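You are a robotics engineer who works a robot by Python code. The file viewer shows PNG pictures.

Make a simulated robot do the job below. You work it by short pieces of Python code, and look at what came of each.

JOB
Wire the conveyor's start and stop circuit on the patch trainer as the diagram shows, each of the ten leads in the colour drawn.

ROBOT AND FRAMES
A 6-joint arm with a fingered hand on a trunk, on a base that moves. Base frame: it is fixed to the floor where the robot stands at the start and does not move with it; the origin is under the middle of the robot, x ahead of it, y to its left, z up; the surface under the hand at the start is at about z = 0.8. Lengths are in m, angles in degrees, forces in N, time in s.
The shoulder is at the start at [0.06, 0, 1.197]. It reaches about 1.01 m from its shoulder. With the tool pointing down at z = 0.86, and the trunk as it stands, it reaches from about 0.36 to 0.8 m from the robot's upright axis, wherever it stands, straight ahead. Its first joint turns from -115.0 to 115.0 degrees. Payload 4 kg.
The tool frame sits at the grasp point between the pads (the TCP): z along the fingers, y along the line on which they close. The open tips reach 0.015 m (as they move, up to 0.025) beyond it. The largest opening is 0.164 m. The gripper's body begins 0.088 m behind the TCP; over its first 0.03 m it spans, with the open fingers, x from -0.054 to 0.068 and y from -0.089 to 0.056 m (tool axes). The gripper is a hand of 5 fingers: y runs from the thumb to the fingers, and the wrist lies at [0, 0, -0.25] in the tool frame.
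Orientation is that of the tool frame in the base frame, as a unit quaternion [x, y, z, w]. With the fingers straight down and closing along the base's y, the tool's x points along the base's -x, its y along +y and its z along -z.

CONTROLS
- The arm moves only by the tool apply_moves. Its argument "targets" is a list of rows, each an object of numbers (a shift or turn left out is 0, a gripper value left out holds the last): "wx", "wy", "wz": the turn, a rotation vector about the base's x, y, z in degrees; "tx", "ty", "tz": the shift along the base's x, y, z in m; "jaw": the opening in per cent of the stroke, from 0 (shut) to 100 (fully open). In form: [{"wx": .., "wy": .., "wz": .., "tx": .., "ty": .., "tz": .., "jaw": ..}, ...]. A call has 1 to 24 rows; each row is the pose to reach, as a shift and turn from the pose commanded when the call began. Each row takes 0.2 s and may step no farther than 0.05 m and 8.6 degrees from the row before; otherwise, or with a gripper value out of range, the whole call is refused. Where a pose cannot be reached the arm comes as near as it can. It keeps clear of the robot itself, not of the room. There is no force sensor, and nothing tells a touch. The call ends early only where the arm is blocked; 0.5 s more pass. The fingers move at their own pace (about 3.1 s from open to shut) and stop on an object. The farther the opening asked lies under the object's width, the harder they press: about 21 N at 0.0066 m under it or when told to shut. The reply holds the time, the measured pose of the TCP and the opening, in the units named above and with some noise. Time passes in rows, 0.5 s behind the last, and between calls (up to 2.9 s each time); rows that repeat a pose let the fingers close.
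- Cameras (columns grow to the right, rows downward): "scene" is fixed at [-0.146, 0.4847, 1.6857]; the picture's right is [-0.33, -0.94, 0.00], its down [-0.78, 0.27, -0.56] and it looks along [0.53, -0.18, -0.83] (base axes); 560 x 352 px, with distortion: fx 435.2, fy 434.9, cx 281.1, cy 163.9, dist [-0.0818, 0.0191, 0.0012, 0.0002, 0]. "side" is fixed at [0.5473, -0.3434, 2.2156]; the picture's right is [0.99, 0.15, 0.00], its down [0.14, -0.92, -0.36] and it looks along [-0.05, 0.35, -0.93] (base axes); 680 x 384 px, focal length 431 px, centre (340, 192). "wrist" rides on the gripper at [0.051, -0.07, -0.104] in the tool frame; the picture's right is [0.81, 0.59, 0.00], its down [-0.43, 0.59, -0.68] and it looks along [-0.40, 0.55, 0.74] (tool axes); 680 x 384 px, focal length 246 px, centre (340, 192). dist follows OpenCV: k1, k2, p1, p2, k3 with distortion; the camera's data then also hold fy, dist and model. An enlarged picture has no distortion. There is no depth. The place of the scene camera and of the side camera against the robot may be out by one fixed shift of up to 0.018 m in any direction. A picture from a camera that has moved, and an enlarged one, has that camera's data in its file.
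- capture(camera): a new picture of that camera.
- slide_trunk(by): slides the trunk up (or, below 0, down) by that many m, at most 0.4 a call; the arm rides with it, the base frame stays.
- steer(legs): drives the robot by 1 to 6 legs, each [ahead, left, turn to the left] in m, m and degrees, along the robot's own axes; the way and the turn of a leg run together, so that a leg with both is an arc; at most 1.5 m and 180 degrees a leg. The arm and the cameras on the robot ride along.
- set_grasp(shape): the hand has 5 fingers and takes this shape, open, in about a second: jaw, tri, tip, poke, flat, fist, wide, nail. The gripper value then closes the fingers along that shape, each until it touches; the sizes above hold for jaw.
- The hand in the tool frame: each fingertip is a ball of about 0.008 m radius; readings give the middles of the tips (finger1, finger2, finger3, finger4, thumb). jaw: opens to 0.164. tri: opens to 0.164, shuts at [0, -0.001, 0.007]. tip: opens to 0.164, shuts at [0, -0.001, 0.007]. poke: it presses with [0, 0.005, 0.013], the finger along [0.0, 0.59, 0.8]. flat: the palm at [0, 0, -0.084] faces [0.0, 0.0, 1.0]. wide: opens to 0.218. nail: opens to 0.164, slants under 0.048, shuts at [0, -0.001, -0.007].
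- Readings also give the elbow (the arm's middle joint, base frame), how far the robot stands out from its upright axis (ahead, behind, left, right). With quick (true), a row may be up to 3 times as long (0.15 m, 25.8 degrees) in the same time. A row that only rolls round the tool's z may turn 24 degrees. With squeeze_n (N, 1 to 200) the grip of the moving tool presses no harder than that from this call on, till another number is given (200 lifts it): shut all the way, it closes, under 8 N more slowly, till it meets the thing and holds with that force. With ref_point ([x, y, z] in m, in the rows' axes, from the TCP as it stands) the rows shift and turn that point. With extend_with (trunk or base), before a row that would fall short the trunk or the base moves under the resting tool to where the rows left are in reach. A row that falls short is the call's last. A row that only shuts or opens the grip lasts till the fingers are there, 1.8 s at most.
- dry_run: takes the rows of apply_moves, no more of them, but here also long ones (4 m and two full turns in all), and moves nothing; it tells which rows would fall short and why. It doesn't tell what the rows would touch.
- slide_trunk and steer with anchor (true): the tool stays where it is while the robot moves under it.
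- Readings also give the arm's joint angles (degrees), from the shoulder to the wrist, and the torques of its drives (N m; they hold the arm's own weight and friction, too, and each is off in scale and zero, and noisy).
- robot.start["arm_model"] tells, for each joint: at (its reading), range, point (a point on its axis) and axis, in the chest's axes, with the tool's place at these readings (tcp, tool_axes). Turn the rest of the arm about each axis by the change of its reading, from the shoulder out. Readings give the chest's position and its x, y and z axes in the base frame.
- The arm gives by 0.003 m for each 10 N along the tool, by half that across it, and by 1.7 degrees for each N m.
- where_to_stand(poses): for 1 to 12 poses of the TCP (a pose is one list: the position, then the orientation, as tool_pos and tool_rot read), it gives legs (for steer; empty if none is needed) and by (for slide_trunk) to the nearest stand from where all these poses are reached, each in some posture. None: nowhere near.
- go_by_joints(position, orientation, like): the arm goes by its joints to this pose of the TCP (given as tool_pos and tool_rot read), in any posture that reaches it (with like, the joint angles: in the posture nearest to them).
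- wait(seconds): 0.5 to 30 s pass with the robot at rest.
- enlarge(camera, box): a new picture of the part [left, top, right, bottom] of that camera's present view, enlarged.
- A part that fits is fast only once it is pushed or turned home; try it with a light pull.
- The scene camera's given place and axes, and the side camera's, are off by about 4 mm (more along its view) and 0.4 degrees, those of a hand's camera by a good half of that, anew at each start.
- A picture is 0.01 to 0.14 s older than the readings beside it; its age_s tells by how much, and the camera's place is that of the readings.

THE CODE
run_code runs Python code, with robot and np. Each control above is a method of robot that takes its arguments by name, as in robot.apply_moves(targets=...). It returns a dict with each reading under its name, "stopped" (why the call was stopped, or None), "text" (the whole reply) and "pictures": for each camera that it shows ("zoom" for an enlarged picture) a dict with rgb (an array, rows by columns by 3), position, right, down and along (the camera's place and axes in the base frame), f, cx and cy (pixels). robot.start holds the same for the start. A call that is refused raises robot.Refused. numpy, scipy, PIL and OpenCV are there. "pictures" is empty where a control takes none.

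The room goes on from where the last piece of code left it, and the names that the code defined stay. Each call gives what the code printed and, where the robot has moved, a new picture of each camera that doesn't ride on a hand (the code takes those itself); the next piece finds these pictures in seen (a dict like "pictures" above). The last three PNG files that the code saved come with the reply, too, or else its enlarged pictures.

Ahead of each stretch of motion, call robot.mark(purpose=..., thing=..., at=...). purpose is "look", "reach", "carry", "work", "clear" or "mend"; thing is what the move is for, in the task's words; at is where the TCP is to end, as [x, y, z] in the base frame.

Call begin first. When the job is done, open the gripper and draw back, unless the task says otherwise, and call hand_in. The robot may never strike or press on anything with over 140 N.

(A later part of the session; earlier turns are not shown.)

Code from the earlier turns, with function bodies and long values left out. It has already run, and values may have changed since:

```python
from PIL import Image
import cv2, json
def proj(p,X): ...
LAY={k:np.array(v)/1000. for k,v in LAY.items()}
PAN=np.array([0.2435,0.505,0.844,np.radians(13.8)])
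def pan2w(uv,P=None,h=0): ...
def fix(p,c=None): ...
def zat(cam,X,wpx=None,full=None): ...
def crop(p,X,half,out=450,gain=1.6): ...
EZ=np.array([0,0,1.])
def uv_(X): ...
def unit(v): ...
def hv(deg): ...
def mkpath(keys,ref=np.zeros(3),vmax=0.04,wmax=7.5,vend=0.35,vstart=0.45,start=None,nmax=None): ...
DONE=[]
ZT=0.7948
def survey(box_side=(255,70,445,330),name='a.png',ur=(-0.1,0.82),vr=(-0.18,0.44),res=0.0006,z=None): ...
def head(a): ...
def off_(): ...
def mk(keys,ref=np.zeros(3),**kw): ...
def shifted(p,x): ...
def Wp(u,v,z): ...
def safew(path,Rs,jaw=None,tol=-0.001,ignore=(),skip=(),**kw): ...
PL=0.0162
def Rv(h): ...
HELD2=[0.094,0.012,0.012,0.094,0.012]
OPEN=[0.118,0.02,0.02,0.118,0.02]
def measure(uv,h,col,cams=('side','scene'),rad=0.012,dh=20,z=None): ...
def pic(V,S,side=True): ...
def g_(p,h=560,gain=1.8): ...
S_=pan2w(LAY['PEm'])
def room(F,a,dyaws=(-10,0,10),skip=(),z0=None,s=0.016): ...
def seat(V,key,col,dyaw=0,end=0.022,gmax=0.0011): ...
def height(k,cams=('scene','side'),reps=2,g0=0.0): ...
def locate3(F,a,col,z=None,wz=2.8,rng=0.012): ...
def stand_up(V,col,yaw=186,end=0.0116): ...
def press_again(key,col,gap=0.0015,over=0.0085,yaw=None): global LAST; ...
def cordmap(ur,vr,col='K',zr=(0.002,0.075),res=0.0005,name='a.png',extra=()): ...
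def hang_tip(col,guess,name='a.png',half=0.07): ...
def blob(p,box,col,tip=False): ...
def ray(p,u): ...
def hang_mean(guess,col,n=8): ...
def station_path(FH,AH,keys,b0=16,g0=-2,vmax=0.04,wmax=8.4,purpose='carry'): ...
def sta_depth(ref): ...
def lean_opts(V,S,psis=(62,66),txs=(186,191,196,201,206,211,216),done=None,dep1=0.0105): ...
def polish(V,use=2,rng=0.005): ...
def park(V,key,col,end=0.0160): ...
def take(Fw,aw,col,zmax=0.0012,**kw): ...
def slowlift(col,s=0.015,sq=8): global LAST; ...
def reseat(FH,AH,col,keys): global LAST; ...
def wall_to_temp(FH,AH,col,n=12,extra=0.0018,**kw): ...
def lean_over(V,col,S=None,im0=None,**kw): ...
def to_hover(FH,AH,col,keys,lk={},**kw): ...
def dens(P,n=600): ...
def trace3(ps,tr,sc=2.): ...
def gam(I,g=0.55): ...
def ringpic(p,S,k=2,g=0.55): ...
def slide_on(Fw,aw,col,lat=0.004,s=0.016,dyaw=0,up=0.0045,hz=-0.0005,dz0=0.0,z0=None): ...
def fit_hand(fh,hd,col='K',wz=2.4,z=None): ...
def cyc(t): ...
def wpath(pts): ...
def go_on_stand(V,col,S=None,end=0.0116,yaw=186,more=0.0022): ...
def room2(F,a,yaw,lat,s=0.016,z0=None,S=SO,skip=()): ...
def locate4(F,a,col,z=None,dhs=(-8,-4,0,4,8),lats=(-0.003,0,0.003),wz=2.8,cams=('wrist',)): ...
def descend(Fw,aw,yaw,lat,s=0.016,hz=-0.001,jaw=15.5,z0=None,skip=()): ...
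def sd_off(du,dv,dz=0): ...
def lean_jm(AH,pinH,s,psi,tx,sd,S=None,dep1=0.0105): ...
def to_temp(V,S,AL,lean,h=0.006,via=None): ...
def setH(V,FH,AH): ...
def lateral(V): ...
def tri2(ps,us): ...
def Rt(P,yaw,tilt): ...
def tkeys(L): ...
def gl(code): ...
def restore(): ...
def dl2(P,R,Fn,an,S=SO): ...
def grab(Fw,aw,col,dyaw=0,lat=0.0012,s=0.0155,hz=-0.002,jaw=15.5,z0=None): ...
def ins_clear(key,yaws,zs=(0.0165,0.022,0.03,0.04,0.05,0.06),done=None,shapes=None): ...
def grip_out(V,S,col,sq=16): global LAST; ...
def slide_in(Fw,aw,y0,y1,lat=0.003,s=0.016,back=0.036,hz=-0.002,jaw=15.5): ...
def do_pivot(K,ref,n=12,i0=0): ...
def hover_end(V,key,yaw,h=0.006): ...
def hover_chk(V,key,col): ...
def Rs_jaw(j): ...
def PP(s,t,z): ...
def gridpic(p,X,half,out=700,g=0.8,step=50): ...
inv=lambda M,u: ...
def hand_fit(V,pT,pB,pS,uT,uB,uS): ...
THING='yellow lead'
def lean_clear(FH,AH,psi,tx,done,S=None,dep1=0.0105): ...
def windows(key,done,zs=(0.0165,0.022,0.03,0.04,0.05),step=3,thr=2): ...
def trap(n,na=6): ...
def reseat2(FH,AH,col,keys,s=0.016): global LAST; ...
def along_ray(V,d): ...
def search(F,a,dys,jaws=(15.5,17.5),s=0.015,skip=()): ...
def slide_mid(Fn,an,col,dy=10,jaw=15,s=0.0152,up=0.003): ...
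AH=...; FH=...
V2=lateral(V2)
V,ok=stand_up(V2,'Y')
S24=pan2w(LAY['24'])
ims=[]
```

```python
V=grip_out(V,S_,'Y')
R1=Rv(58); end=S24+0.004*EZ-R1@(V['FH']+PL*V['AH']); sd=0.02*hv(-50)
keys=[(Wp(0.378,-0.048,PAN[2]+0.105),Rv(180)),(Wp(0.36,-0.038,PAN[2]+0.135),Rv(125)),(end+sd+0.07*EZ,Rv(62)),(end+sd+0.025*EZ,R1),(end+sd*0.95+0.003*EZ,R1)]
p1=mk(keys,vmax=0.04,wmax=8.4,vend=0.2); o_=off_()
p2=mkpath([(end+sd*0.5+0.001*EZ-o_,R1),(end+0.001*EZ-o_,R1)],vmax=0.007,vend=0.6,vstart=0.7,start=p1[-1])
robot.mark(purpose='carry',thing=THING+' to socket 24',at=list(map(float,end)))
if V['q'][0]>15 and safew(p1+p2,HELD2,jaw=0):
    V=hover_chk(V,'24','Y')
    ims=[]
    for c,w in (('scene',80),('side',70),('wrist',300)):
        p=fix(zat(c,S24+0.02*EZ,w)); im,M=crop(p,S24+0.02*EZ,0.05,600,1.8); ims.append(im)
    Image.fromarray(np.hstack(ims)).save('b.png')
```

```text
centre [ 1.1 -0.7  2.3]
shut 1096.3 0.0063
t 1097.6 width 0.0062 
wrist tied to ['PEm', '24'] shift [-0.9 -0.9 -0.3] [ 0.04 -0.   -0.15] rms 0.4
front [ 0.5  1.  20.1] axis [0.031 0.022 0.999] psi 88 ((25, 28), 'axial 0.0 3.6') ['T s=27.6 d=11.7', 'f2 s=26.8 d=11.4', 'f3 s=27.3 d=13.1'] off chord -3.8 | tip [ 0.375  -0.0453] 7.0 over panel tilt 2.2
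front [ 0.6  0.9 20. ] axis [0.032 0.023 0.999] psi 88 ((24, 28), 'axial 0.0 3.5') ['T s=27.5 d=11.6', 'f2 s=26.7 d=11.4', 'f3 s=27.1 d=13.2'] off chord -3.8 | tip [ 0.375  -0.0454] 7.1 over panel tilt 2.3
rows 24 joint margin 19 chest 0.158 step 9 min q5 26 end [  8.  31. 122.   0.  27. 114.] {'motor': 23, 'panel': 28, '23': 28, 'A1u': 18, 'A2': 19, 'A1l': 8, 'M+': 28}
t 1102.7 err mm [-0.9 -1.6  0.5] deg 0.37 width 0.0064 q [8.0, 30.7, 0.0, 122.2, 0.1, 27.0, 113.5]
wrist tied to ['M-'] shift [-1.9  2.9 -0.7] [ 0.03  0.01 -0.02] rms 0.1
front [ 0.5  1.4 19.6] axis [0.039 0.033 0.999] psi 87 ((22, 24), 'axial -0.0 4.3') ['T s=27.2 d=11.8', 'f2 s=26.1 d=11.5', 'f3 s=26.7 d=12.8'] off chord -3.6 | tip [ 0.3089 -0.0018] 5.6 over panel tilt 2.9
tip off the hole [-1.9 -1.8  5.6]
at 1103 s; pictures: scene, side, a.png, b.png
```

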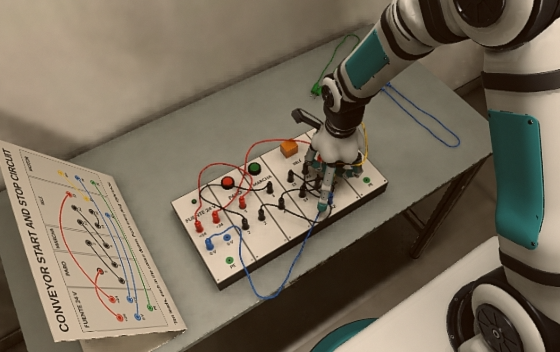

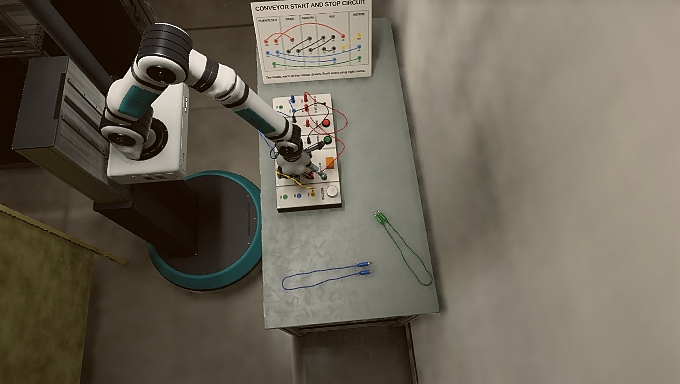

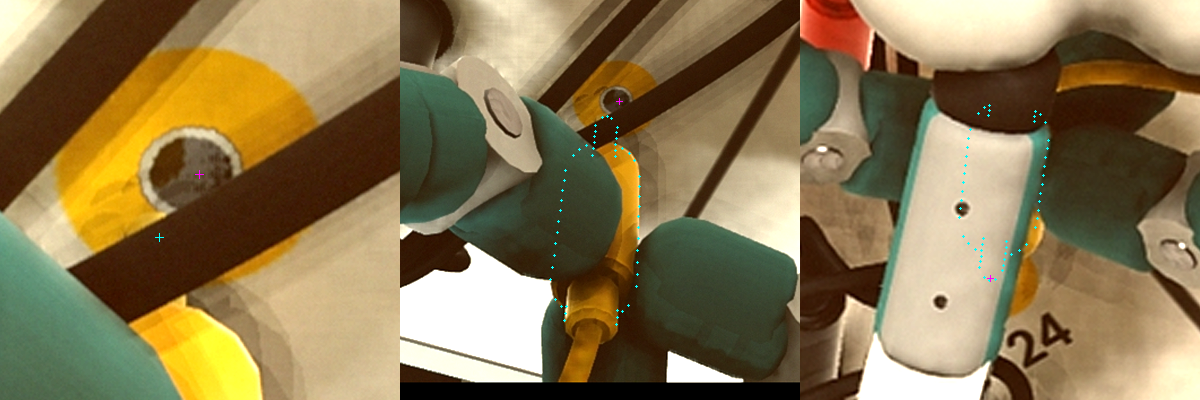

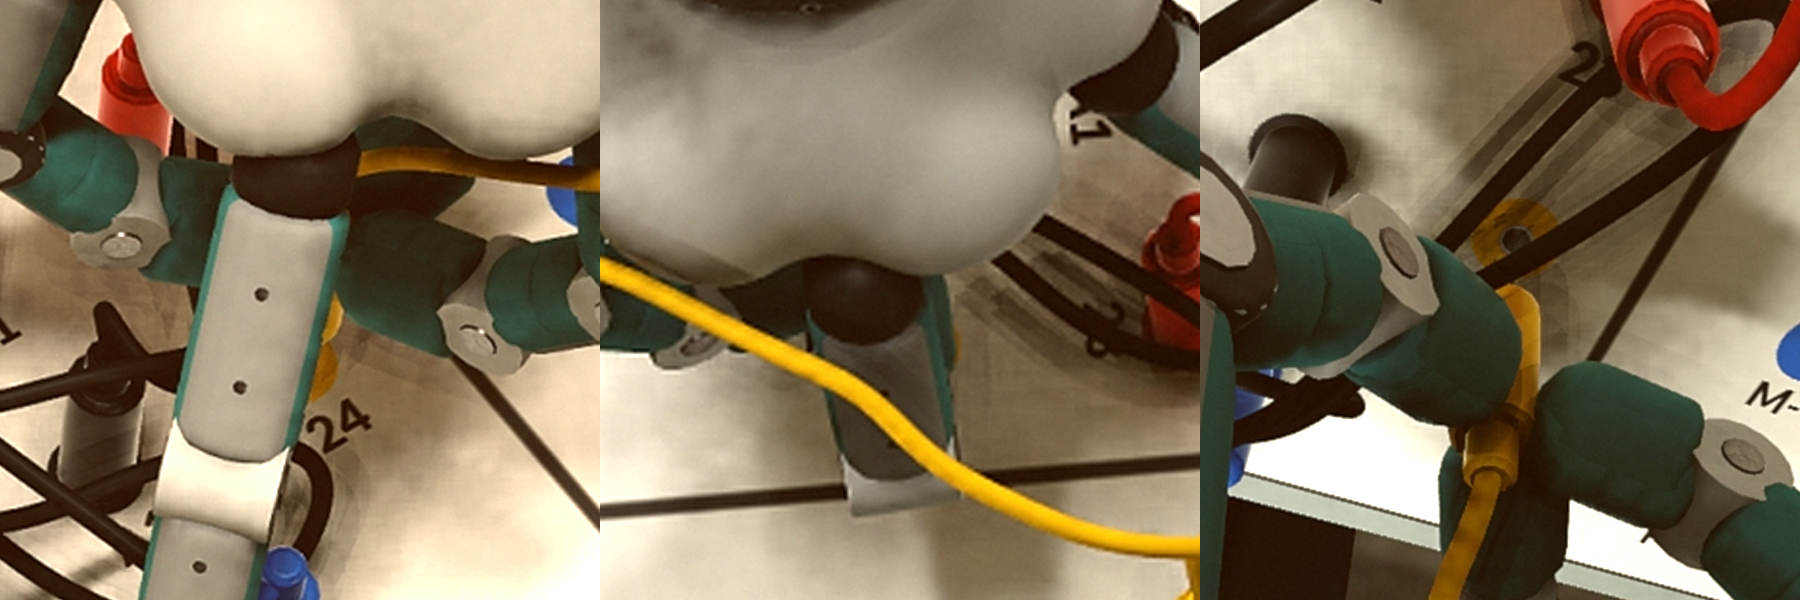

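```python
x=V['x']; pw=shifted(zat('wrist',S24+0.02*EZ,300),x); ps=fix(zat('side',S24+0.02*EZ,70))
iw,Mw=crop(pw,S24+0.02*EZ,0.05,900,1.8); is_,Ms=crop(ps,S24+0.02*EZ,0.05,900,2.2); iw=np.ascontiguousarray(iw); is_=np.ascontiguousarray(is_)
M0=crop(fix(zat('wrist',S24+0.02*EZ,300)),S24+0.02*EZ,0.05,600,1.8)[1]
for nm,pts,colr in (('A',[(290,278),(330,255),(400,213),(470,172)],(0,255,255)),('B',[(262,232),(300,195),(350,147),(400,100)],(255,0,255))):
    for u in pts:
        u0=inv(M0,u); q=Mw@np.r_[u0,1]; cv2.circle(iw,(int(q[0]),int(q[1])),3,colr,-1); d=ray(pw,u0); o=pw['position']; row=[]
        for z in (0.005,0.015,0.025,0.035):
            X=o+d*(PAN[2]+z-o[2])/d[2]; q=Ms@np.r_[proj(ps,X),1]; cv2.circle(is_,(int(q[0]),int(q[1])),2,colr,-1); cv2.putText(is_,'%d'%(z*1000),(int(q[0])+3,int(q[1])),0,0.35,colr,1); row.append(np.round((uv_(X)-uv_(S24))[:2]*1000).astype(int).tolist())
        print(nm,u,row)
Image.fromarray(np.hstack([iw,is_])).save('a.png')
```

```text
A (290, 278) [[-3, -6], [-5, 0], [-8, 6], [-10, 12]]
A (330, 255) [[2, 1], [-1, 6], [-4, 12], [-6, 17]]
A (400, 213) [[9, 13], [6, 18], [3, 22], [0, 27]]
A (470, 172) [[17, 24], [13, 28], [9, 32], [6, 36]]
B (262, 232) [[-11, 1], [-13, 6], [-15, 12], [-17, 17]]
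B (300, 195) [[-8, 10], [-10, 14], [-12, 19], [-14, 24]]
B (350, 147) [[-3, 21], [-6, 25], [-8, 29], [-10, 33]]
B (400, 100) [[1, 31], [-2, 34], [-5, 37], [-7, 41]]
at 1103 s; pictures: a.png
```

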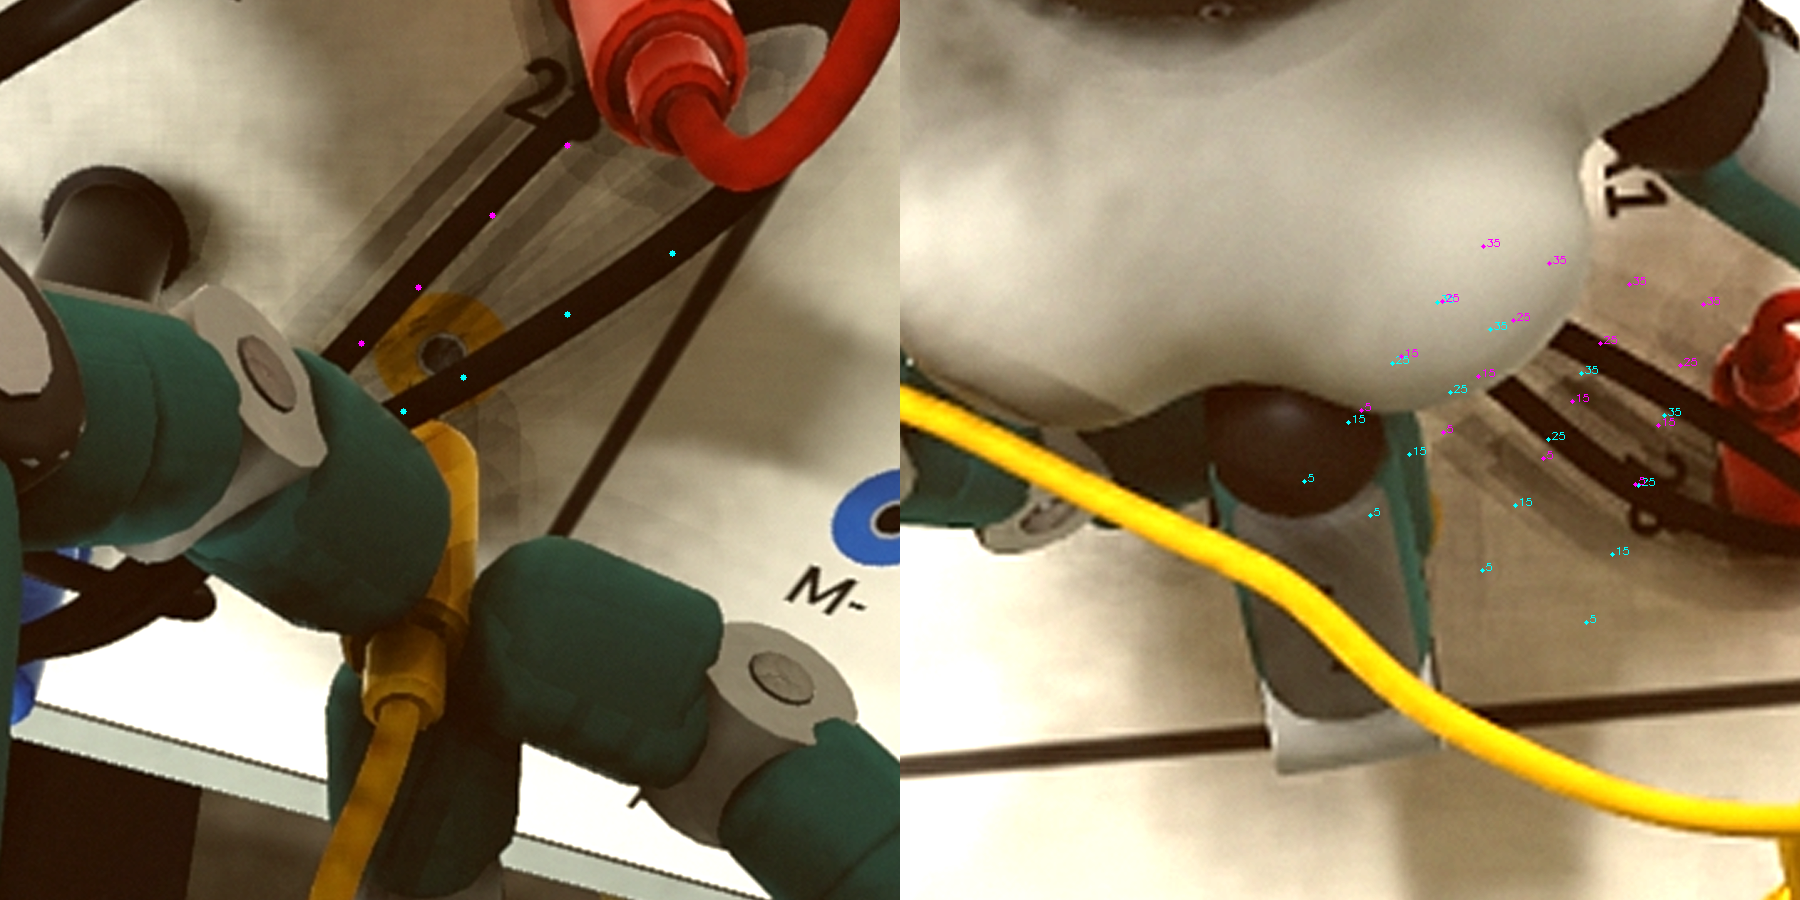

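```python
d=0.00055*unit(V['L'][0]['right']*[1,1,0]); V2=dict(V); V2['F']=V['F']+d; V2['ph']=V['ph']+d
V=seat(V2,'24','Y',end=0.025)
```

```text
t 1105.1 width 0.0082 
wrist tied to ['M-', 'PEm'] shift [-1.1  1.4  0.1] [ 0.01  0.01 -0.03] rms 0.1
front [-0.9  1.1 18.3] axis [-0.     0.002  1.   ] psi 90 (14, 16) ['T s=25.7 d=12.3', 'f2 s=26.5 d=10.8', 'f3 s=26.0 d=12.0'] off chord -3.7 | tip [ 0.3106 -0.0001] -16.3 over panel tilt 0.2
gap under the body -0.1 mm, hand over panel 18.2
[-0.47, -11.01, -0.84, -0.8, 0.23, -0.57, 0.07]
arm gave 7.4 mm
t 1106.8 width 0.0259
at 1108 s; pictures: scene, side, a.png, b.png
```

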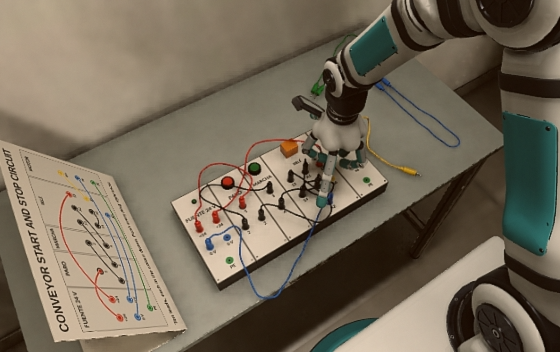

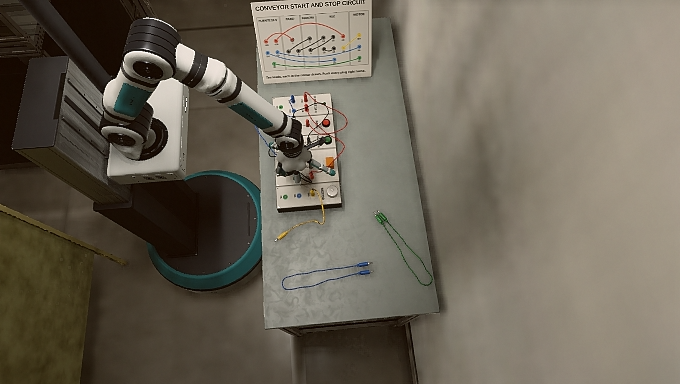

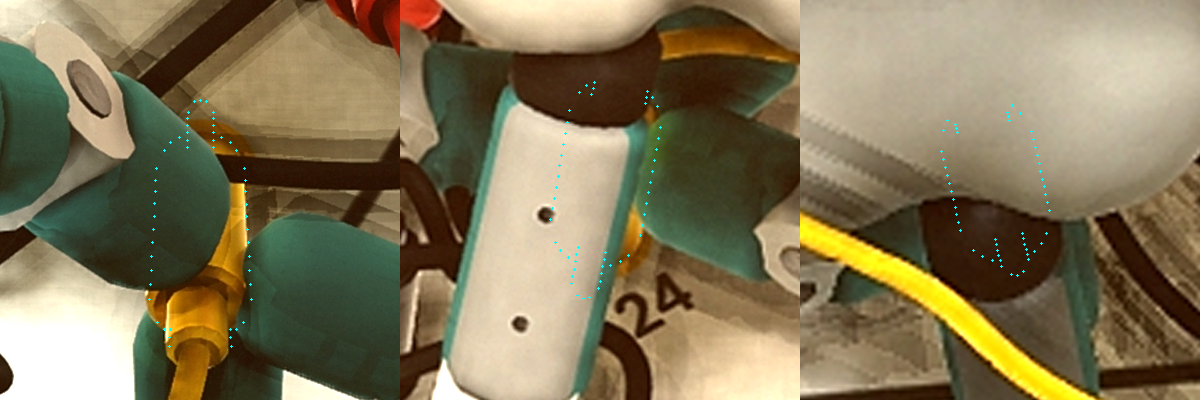

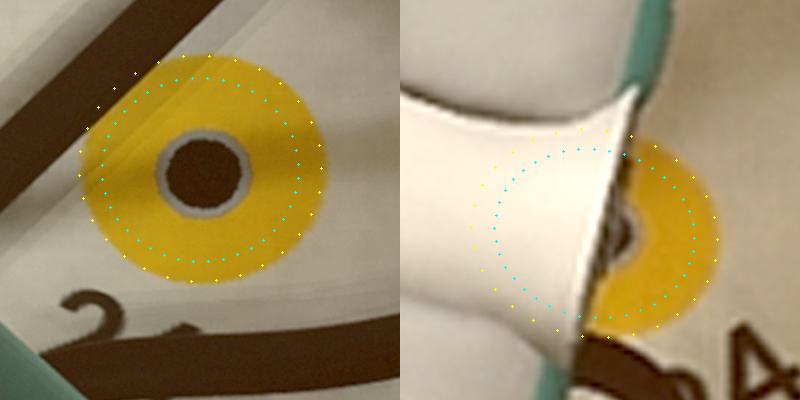

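```python
DONE.remove('24'); ts=survey()
for k in ('M+',): print(k,height(k,cams=('side',)))
w=robot.capture(camera='wrist')['pictures']['wrist']; Image.fromarray(gam(w['rgb'],0.8)).resize((1360,768)).save('b.png')
Image.fromarray(np.hstack([g_(zat('side',pan2w(LAY['M+'])+0.02*EZ,50),400,1.3),g_(zat('scene',Wp(0.45,0.0,ZT+0.03),130),400,1.3)])).save('c.png')
```

```text
M+ (np.float64(0.029901433946685395), array([ 0.0741, -1.0996]), [[17, 8, 8, 6]], 0.23239398698872465)
at 1108 s; pictures: a.png, b.png, c.png
```

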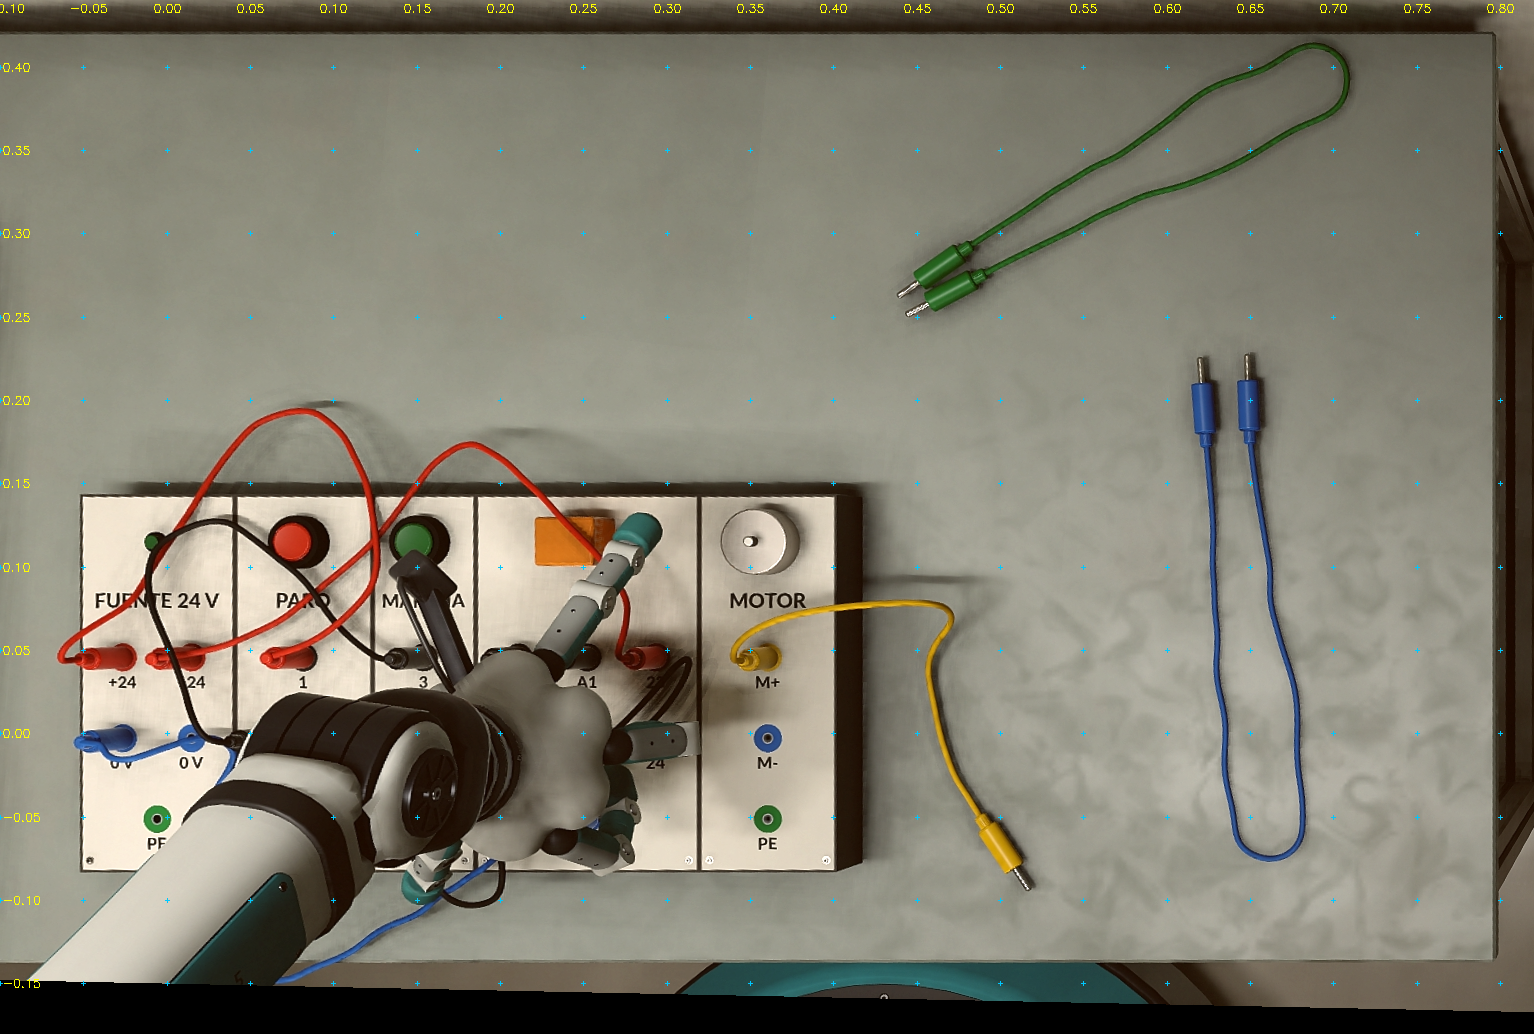

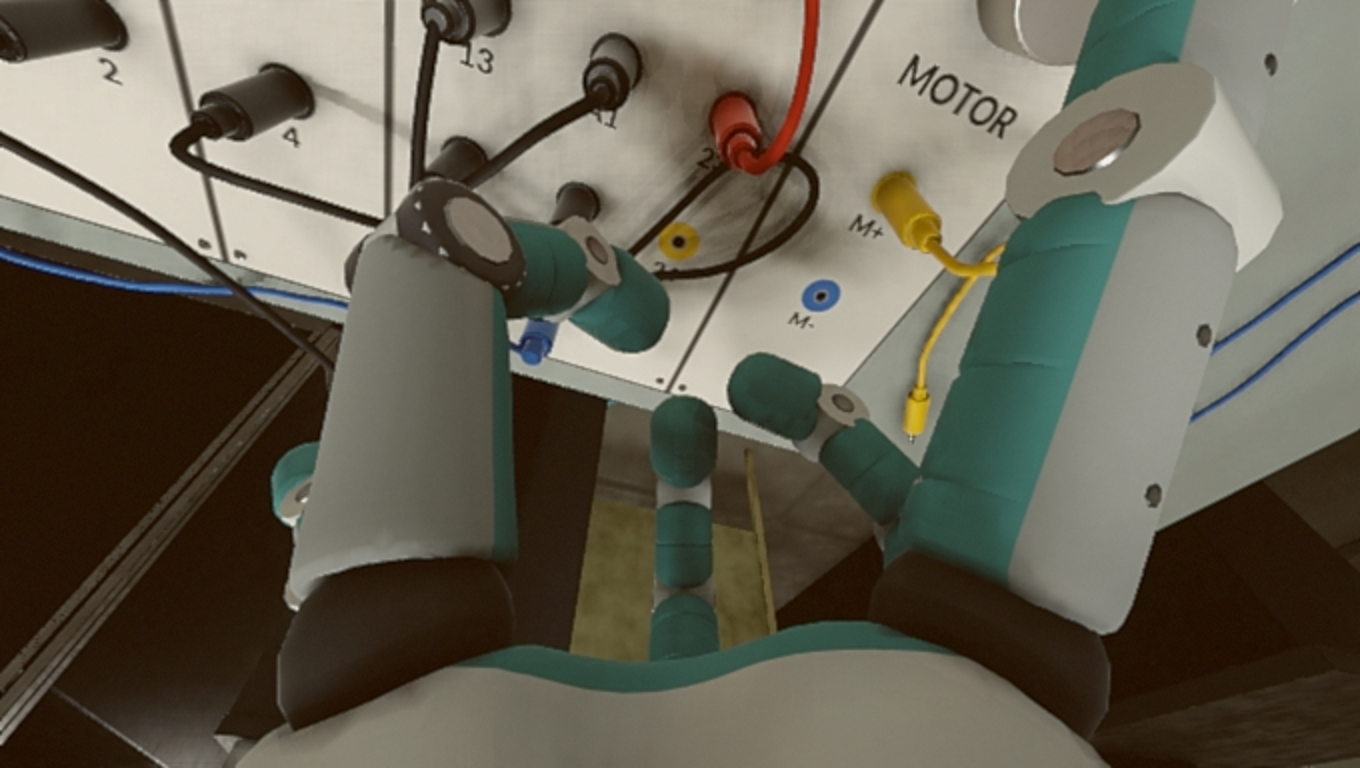

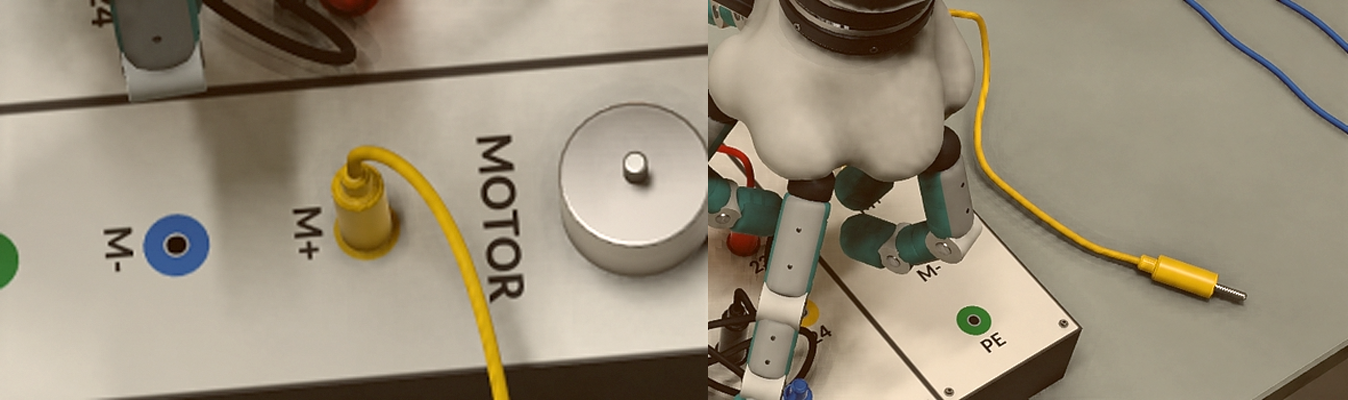

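```python
THING='yellow lead'
F,a,im=measure((0.499,-0.067),-53,'Y'); Image.fromarray(im).save('c.png'); h=head(a)%360
room(F,a,dyaws=(-10,0,6,10))
H=F-0.016*a; H[2]=ZT+0.10
robot.mark(purpose='mend',thing=THING+': pick up the plug that was pulled out',at=list(map(float,H-0.098*EZ)))
keys=[(Wp(0.315,-0.004,PAN[2]+0.135),Rv(64)),(Wp(0.38,-0.035,PAN[2]+0.16),Rv(140)),(Wp(0.46,-0.06,PAN[2]+0.14),Rv(235)),(H+0.03*EZ,Rv(h-12)),(H,Rv(h-2))]
if safew(mk(keys,vmax=0.05,wmax=16,vend=0.3,vstart=0.35),OPEN,jaw=15.5,quick=True):
    for k in ('M+','23','A1l','A1u','A2'): print(k,height(k))
    Image.fromarray(np.hstack([g_(zat('side',Wp(0.45,0.0,ZT+0.03),100),500,1.3),g_(zat('scene',Wp(0.45,0.0,ZT+0.03),130),500,1.3)])).save('b.png')
    w=robot.capture(camera='wrist')['pictures']['wrist']; Image.fromarray(gam(w['rgb'],0.8)).resize((1360,768)).save('a.png')
```

```text
plug [ 0.5094 -0.0804] heading -56 (74, 101) [1.0, 0.78] 2
-10 {'panel': 13} q [  34.   44.  117.    0.   19. -149.] 23 spare tips [[0.578, -0.154], [0.487, 0.048]]
0 {'panel': 12} q [  34.   44.  117.    0.   19. -159.] 13 spare tips [[0.592, -0.139], [0.467, 0.044]]
6 {'panel': 12} q [  34.   44.  117.    0.   19. -165.] 7 spare tips [[0.599, -0.129], [0.455, 0.04]]
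10 {'panel': 13} q [  34.   44.  117.    0.   19. -169.] 3 spare tips [[0.603, -0.122], [0.448, 0.037]]
rows 19 joint margin 15 chest 0.166 step 18 min q5 29 end [  34.   30.  121.    0.   29. -157.] {}
t 1112.0 err mm [-2.6 -3.5 -1.7] deg 0.48 width 0.0258 q [35.0, 29.6, 0.0, 120.8, 0.1, 30.0, -157.1]
M+ (np.float64(-0.07507272823402265), array([-0.1095, -1.0271]), [[17, 10, 8, 8], [17, 10, 8, 7]], 0.16560956039143043)
23 (np.float64(-0.4595901759897545), array([-0.0785,  0.0891]), [[17, 10, 8, 8], [17, 10, 8, 8]], 0.11510727197073936)
A1l (np.float64(-0.33094407715311414), array([-0.3992,  0.2983]), [[9, 7, 6, 8], [10, 10, 8, 7]], 0.15681987075584014)
A1u (np.float64(-0.30834201495458474), array([0.0666, 0.2063]), [[15, 10, 8, 4], [17, 10, 8, 8]], 0.1668057114150329)
A2 (np.float64(-0.11436955841995108), array([-0.1568,  0.1998]), [[13, 6, 8, 7], [17, 10, 8, 8]], 0.14705956290371008)
at 1112 s; pictures: scene, side, c.png, b.png, a.png
```

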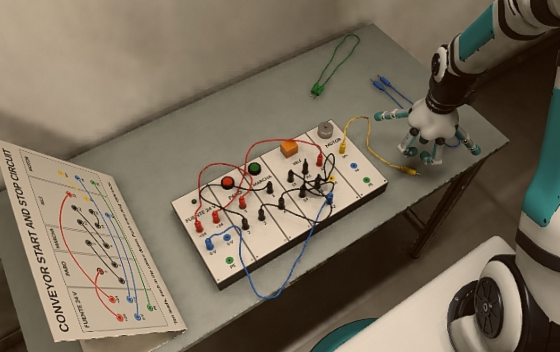

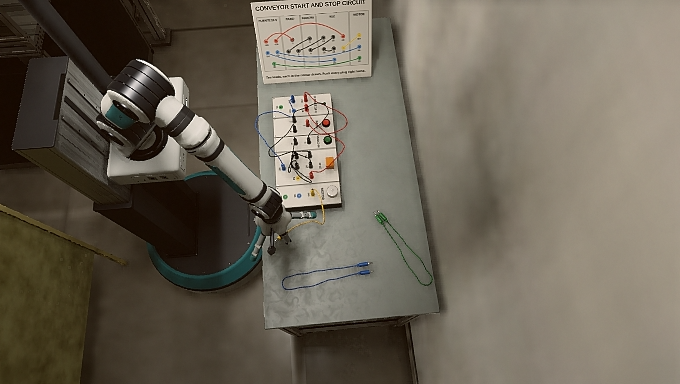

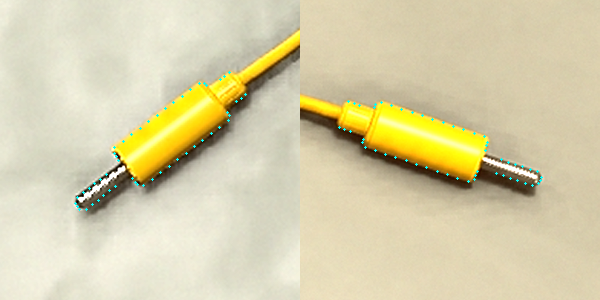

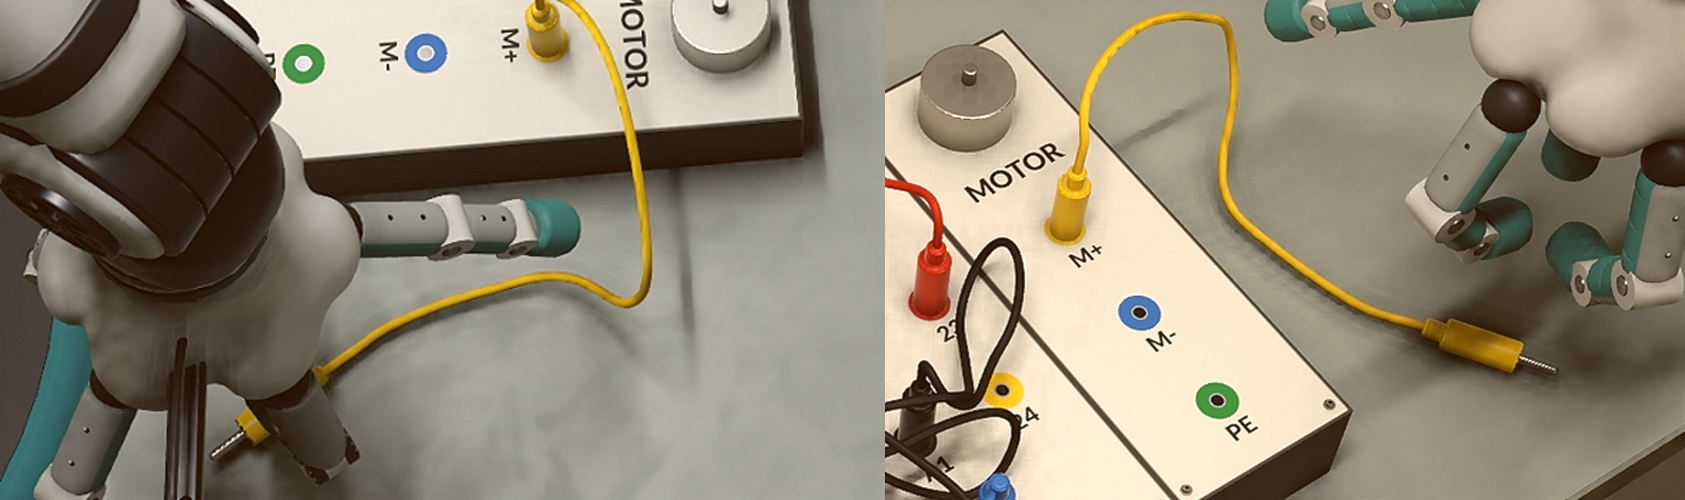

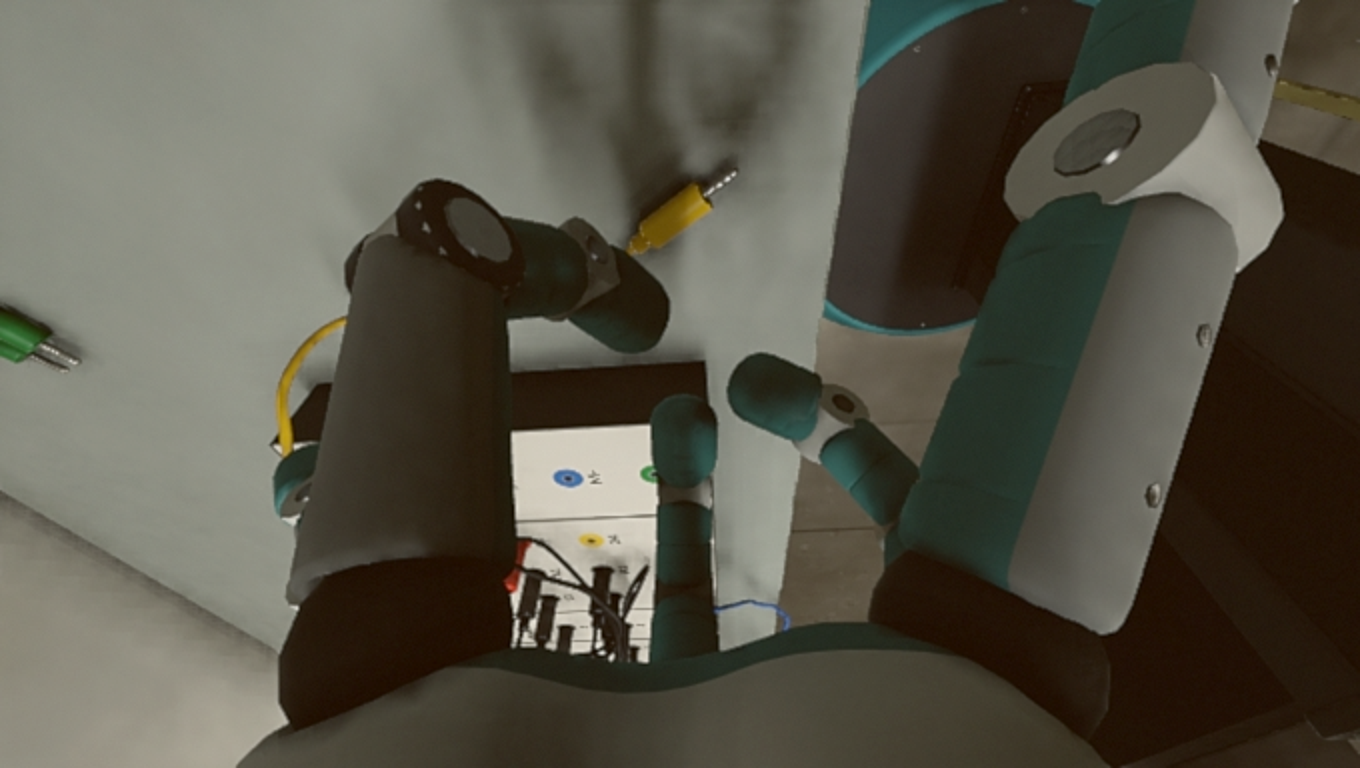

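```python
Rp=Rv(h-9); H=F-0.015*a; H[2]=ZT+0.032
if safew(mk([(H+0.03*EZ,Rp),(H,Rp)],vmax=0.03,wmax=8,vend=0.3),OPEN,jaw=15.5):
    Fw,aw=locate4(F,a,'Y',dhs=(-4,0,4),lats=(-0.003,0,0.003))
    FH,AH=grab(Fw,aw,'Y',dyaw=-9,lat=0.003,hz=-0.0015,s=0.0148)
    Image.fromarray(np.hstack([g_(zat('side',Wp(0.45,0.0,ZT+0.03),100),500,1.3),g_(zat('scene',Wp(0.45,0.0,ZT+0.03),130),500,1.3)])).save('c.png')
```

```text
rows 5 joint margin 18 chest 0.173 step 4 min q5 21 end [  34.   40.  118.    0.   21. -150.] {'panel': 25, 'table': 28}
t 1113.5 err mm [0.2 1.1 1.6] deg 0.37 width 0.0258 q [34.7, 39.0, 0.0, 119.2, 0.1, 21.7, -150.6]
[ 0.5099 -0.0811] heading -57 (29, 30) 2.1 in hand [13.8 -4.  26.7] [ 0.99 -0.13  0.  ]
rows 5 joint margin 22 chest 0.171 step 2 min q5 18 end [  34.   45.  117.    0.   18. -149.] {'panel': 13, 'table': -6}
t 1114.7 err mm [0.4 0.2 1.9] deg 0.17 width 0.026 q [34.4, 44.0, 0.0, 117.4, -0.1, 18.7, -148.6]
hand over surface 1.1 [ 0.8 -0.2  2.6] torques [-19.73, -0.68, -3.03] [-18.54, -0.93, -2.43]
[ 0.5108 -0.0814] heading -57 (39, 48) 4.8 in hand [15.7 -5.3 -5.4] [ 0.99 -0.16  0.  ]
shut 0.0149 1115.4
lifted tips R [97.1 13.4 13.2 99.2 14.2] z [ 3.5 -9.  -8.3  3.3 -8.1] az [ -18.   53.  127. -162.  -90.] tq [-0.43, -19.49, -1.04, -3.05, -0.07, 0.0, 0.06]
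0.0143
front [16.  -1.3 -7.4] axis [ 0.999 -0.03  -0.039] psi -2 (38, 39) ['T s=15.6 d=13.5', 'f2 s=8.3 d=11.9', 'f3 s=24.3 d=11.2'] off chord 1.6 | tip [ 0.5136 -0.0967] -11.3 over panel tilt 92.3
at 1117 s; pictures: scene, side, a.png, b.png, c.png
```

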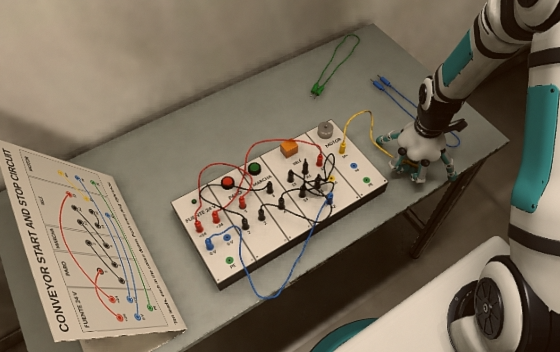

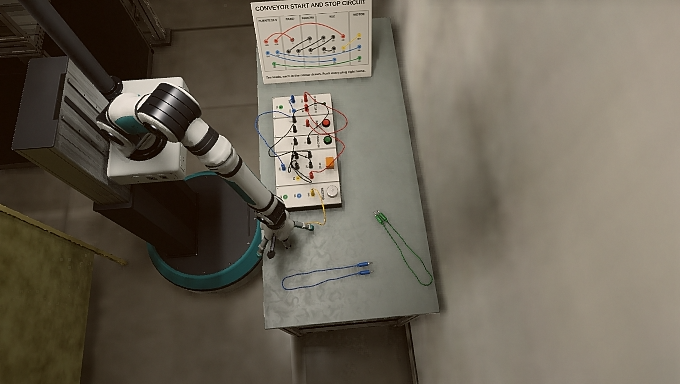

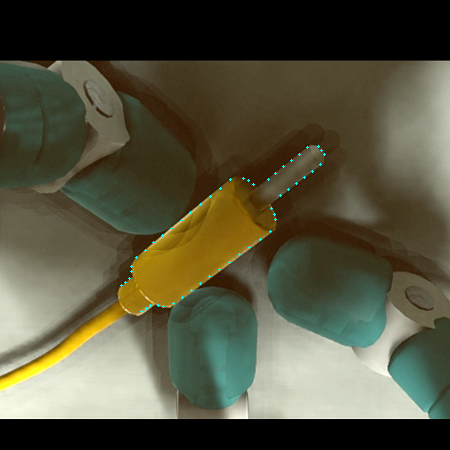

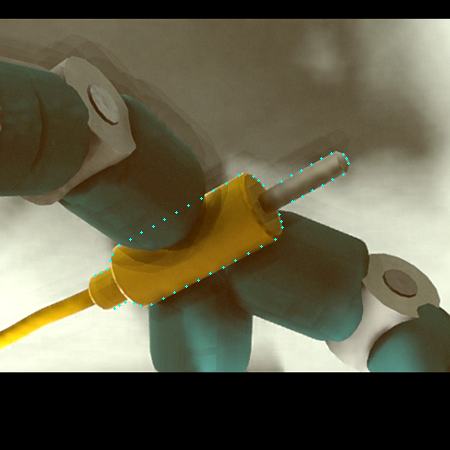

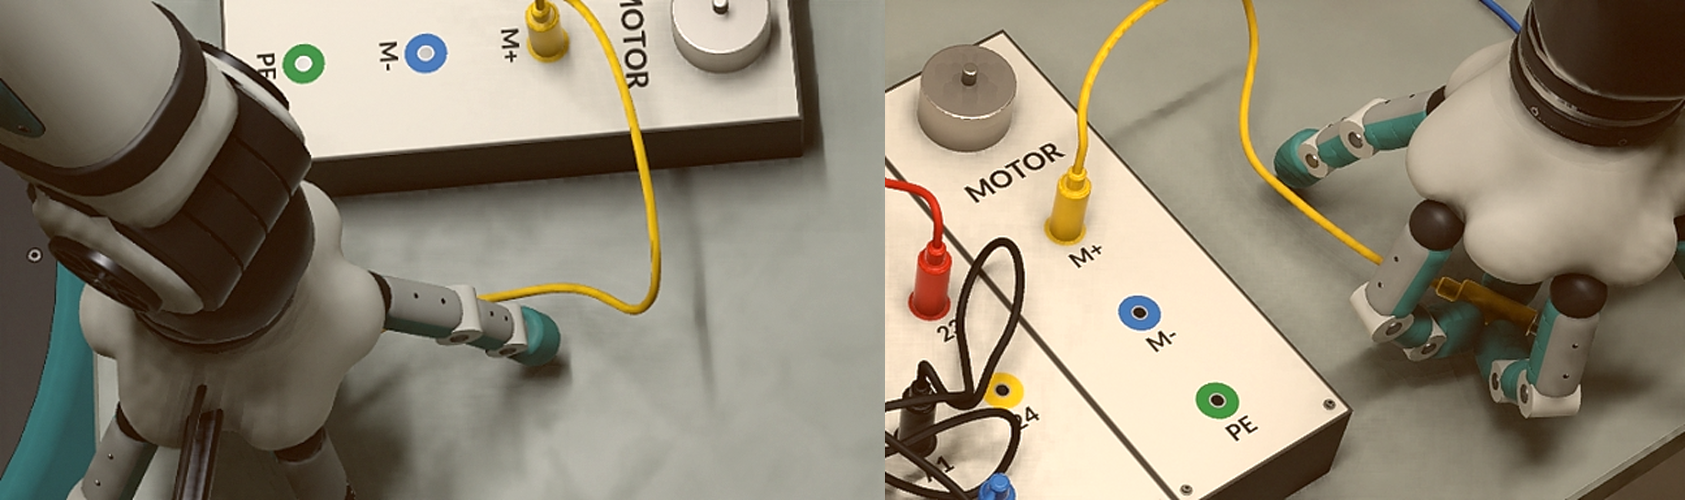

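```python
V=to_hover(FH,AH,'Y',[(0.504,-0.066,ZT+0.062,276,2),(0.505,-0.065,ZT+0.08,228,6),(0.497,-0.064,0.871,188,11)])
```

```text
rows 17 joint margin 18 chest 0.166 step 29 min q5 15 end [ 21.  36. 129. -64.  16.  42.] {'panel': 5, 'table': 2}
t 1120.8 err mm [-0.5  1.9  1.9] deg 0.22 width 0.0123 q [20.5, 35.3, 0.0, 129.4, -62.6, 16.1, 40.3]
front [16.2 -1.3 -6. ] axis [ 0.999 -0.037  0.004] psi 0 (42, 43) ['T s=15.2 d=14.0', 'f2 s=8.7 d=10.3', 'f3 s=23.3 d=11.8'] off chord 1.9 | tip [ 0.4198 -0.0678] -8.5 over panel tilt 73.5
no sockets seen
tip [ 0.4198 -0.0678] 8.5 under the top
rows 9 joint margin 17 chest 0.168 step 8 min q5 15 end [ 23.  32. 128. -19.  17.  -5.] {'panel': 2, 'table': 1}
t 1123.0 err mm [ 0.1 -0.1 -2.6] deg 0.62 width 0.0103 q [23.6, 31.7, 0.0, 128.4, -16.6, 17.6, -7.6]
wrist tied to ['PEm', '24'] shift [-0.3 -0.7 -1.6] [ 0.01  0.01 -0.06] rms 0.2
front [ 7.8 -0.2  6.6] axis [0.677 0.068 0.733] psi 47 (24, 27) ['T s=16.5 d=11.4', 'f2 s=11.3 d=13.8', 'f3 s=19.9 d=13.0'] off chord 1.6 | tip [ 0.4159 -0.0669] -7.2 over panel tilt 37.3
4.7 psi 62 tool x 201 jm 10 {'panel': 6, 'table': 5}
4.6 psi 62 tool x 197 jm 11 {'panel': 6, 'table': 5}
rows 10 joint margin 9 chest 0.135 step 18 min q5 17 end [  2.  31. 137. -91.  27.  65.] {'panel': 10, 'table': 20}
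t 1125.5 err mm [0.2 0.5 2.4] deg 0.42 width 0.0095 q [2.4, 30.3, 0.0, 137.7, -91.7, 27.2, 65.5]
wrist tied to ['PEm'] shift [-0.2  0.8 -0.5] [0.01 0.01 0.01] rms 0.0
front [7.3 0.6 8.4] axis [0.656 0.099 0.748] psi 48 (41, 42) ['T s=17.9 d=12.1', 'f2 s=12.3 d=14.5', 'f3 s=21.3 d=11.5'] off chord 2.0 | tip [ 0.3748 -0.0519] 2.8 over panel tilt 12.8
front [6.7 1.6 9.9] axis [0.692 0.074 0.718] psi 46 ((52, 60), 'axial 0.0 (9.3)') ['T s=18.2 d=14.4', 'f2 s=12.8 d=15.4', 'f3 s=22.4 d=10.0'] off chord 3.8 | tip [ 0.375  -0.0512] 1.9 over panel tilt 14.7
at 1125 s; pictures: scene, side, b.png, a.png
```

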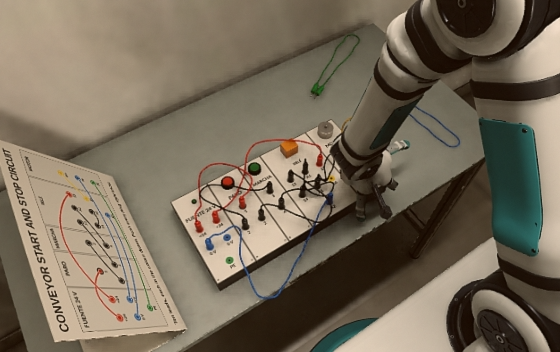

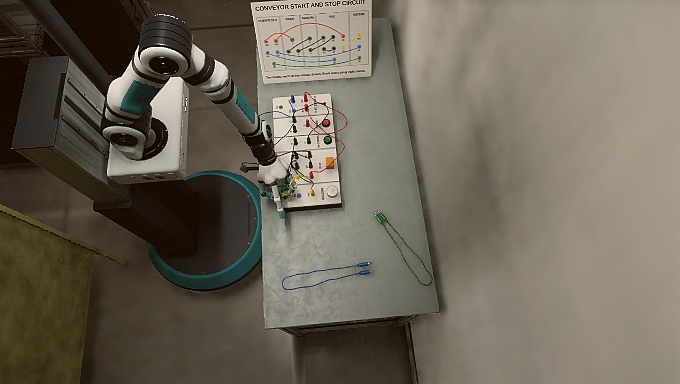

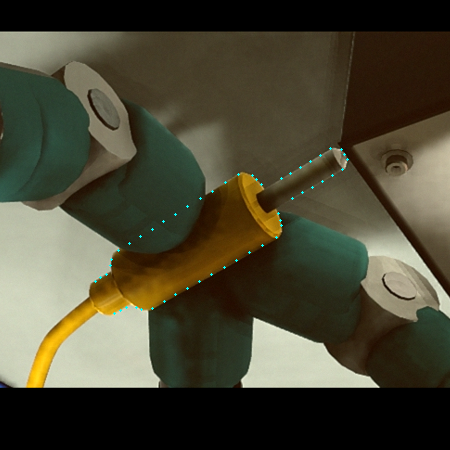

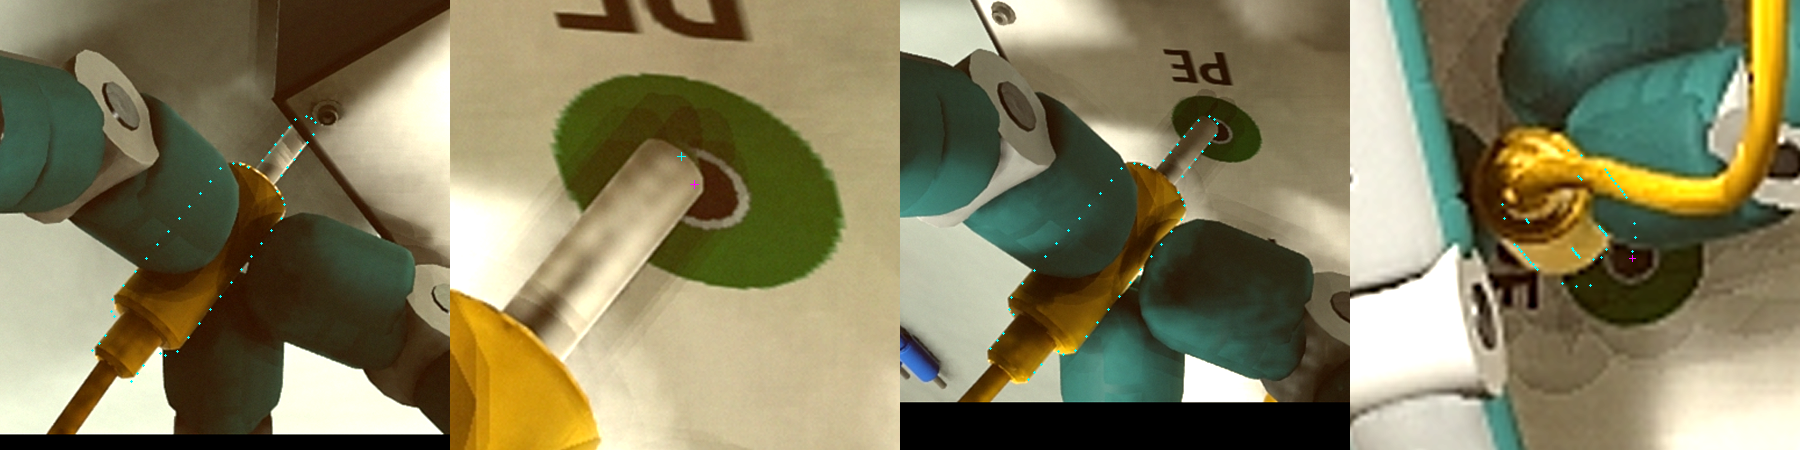

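```python
V2=setH(V,[0.0073,0.0006,0.0084],[0.656,0.099,0.748]); V2=along_ray(V2,-0.0006); Image.fromarray(pic(V2,S_)).save('c.png')
V,ok=stand_up(V2,'Y'); print(ok)
Image.fromarray(np.hstack([g_(zat('side',Wp(0.39,0.0,PAN[2]+0.06),90),500,1.3),g_(zat('scene',Wp(0.39,0.0,PAN[2]+0.06),130),500,1.3)])).save('b.png')
```

```text
front [7.3 0.6 8.4] axis [0.656 0.099 0.748] psi 48 (52, 60) ['T s=17.9 d=12.0', 'f2 s=12.3 d=14.5', 'f3 s=21.3 d=11.5'] off chord 1.9 | tip [ 0.3747 -0.0519] 2.8 over panel tilt 12.8
front [7.4 0.4 8.1] axis [0.647 0.107 0.755] psi 49 (40, 41) ['T s=17.9 d=11.6', 'f2 s=12.2 d=14.3', 'f3 s=21.0 d=11.9'] off chord 1.5 | tip [ 0.3747 -0.052 ] 3.0 over panel tilt 12.4
t 1126.5 width 0.0095 
wrist tied to ['PEm'] shift [-0.7 -0.5 -0.7] [-0.    0.01 -0.01] rms 0.0
front [ 7.3 -0.2  8.4] axis [0.658 0.075 0.75 ] psi 49 (28, 30) ['T s=17.6 d=11.7', 'f2 s=12.4 d=14.8', 'f3 s=21.5 d=11.7'] off chord 2.5 | tip [ 0.3756 -0.047 ] -1.5 over panel tilt 12.3
look first
False
at 1127 s; pictures: scene, side, c.png, a.png, b.png
```

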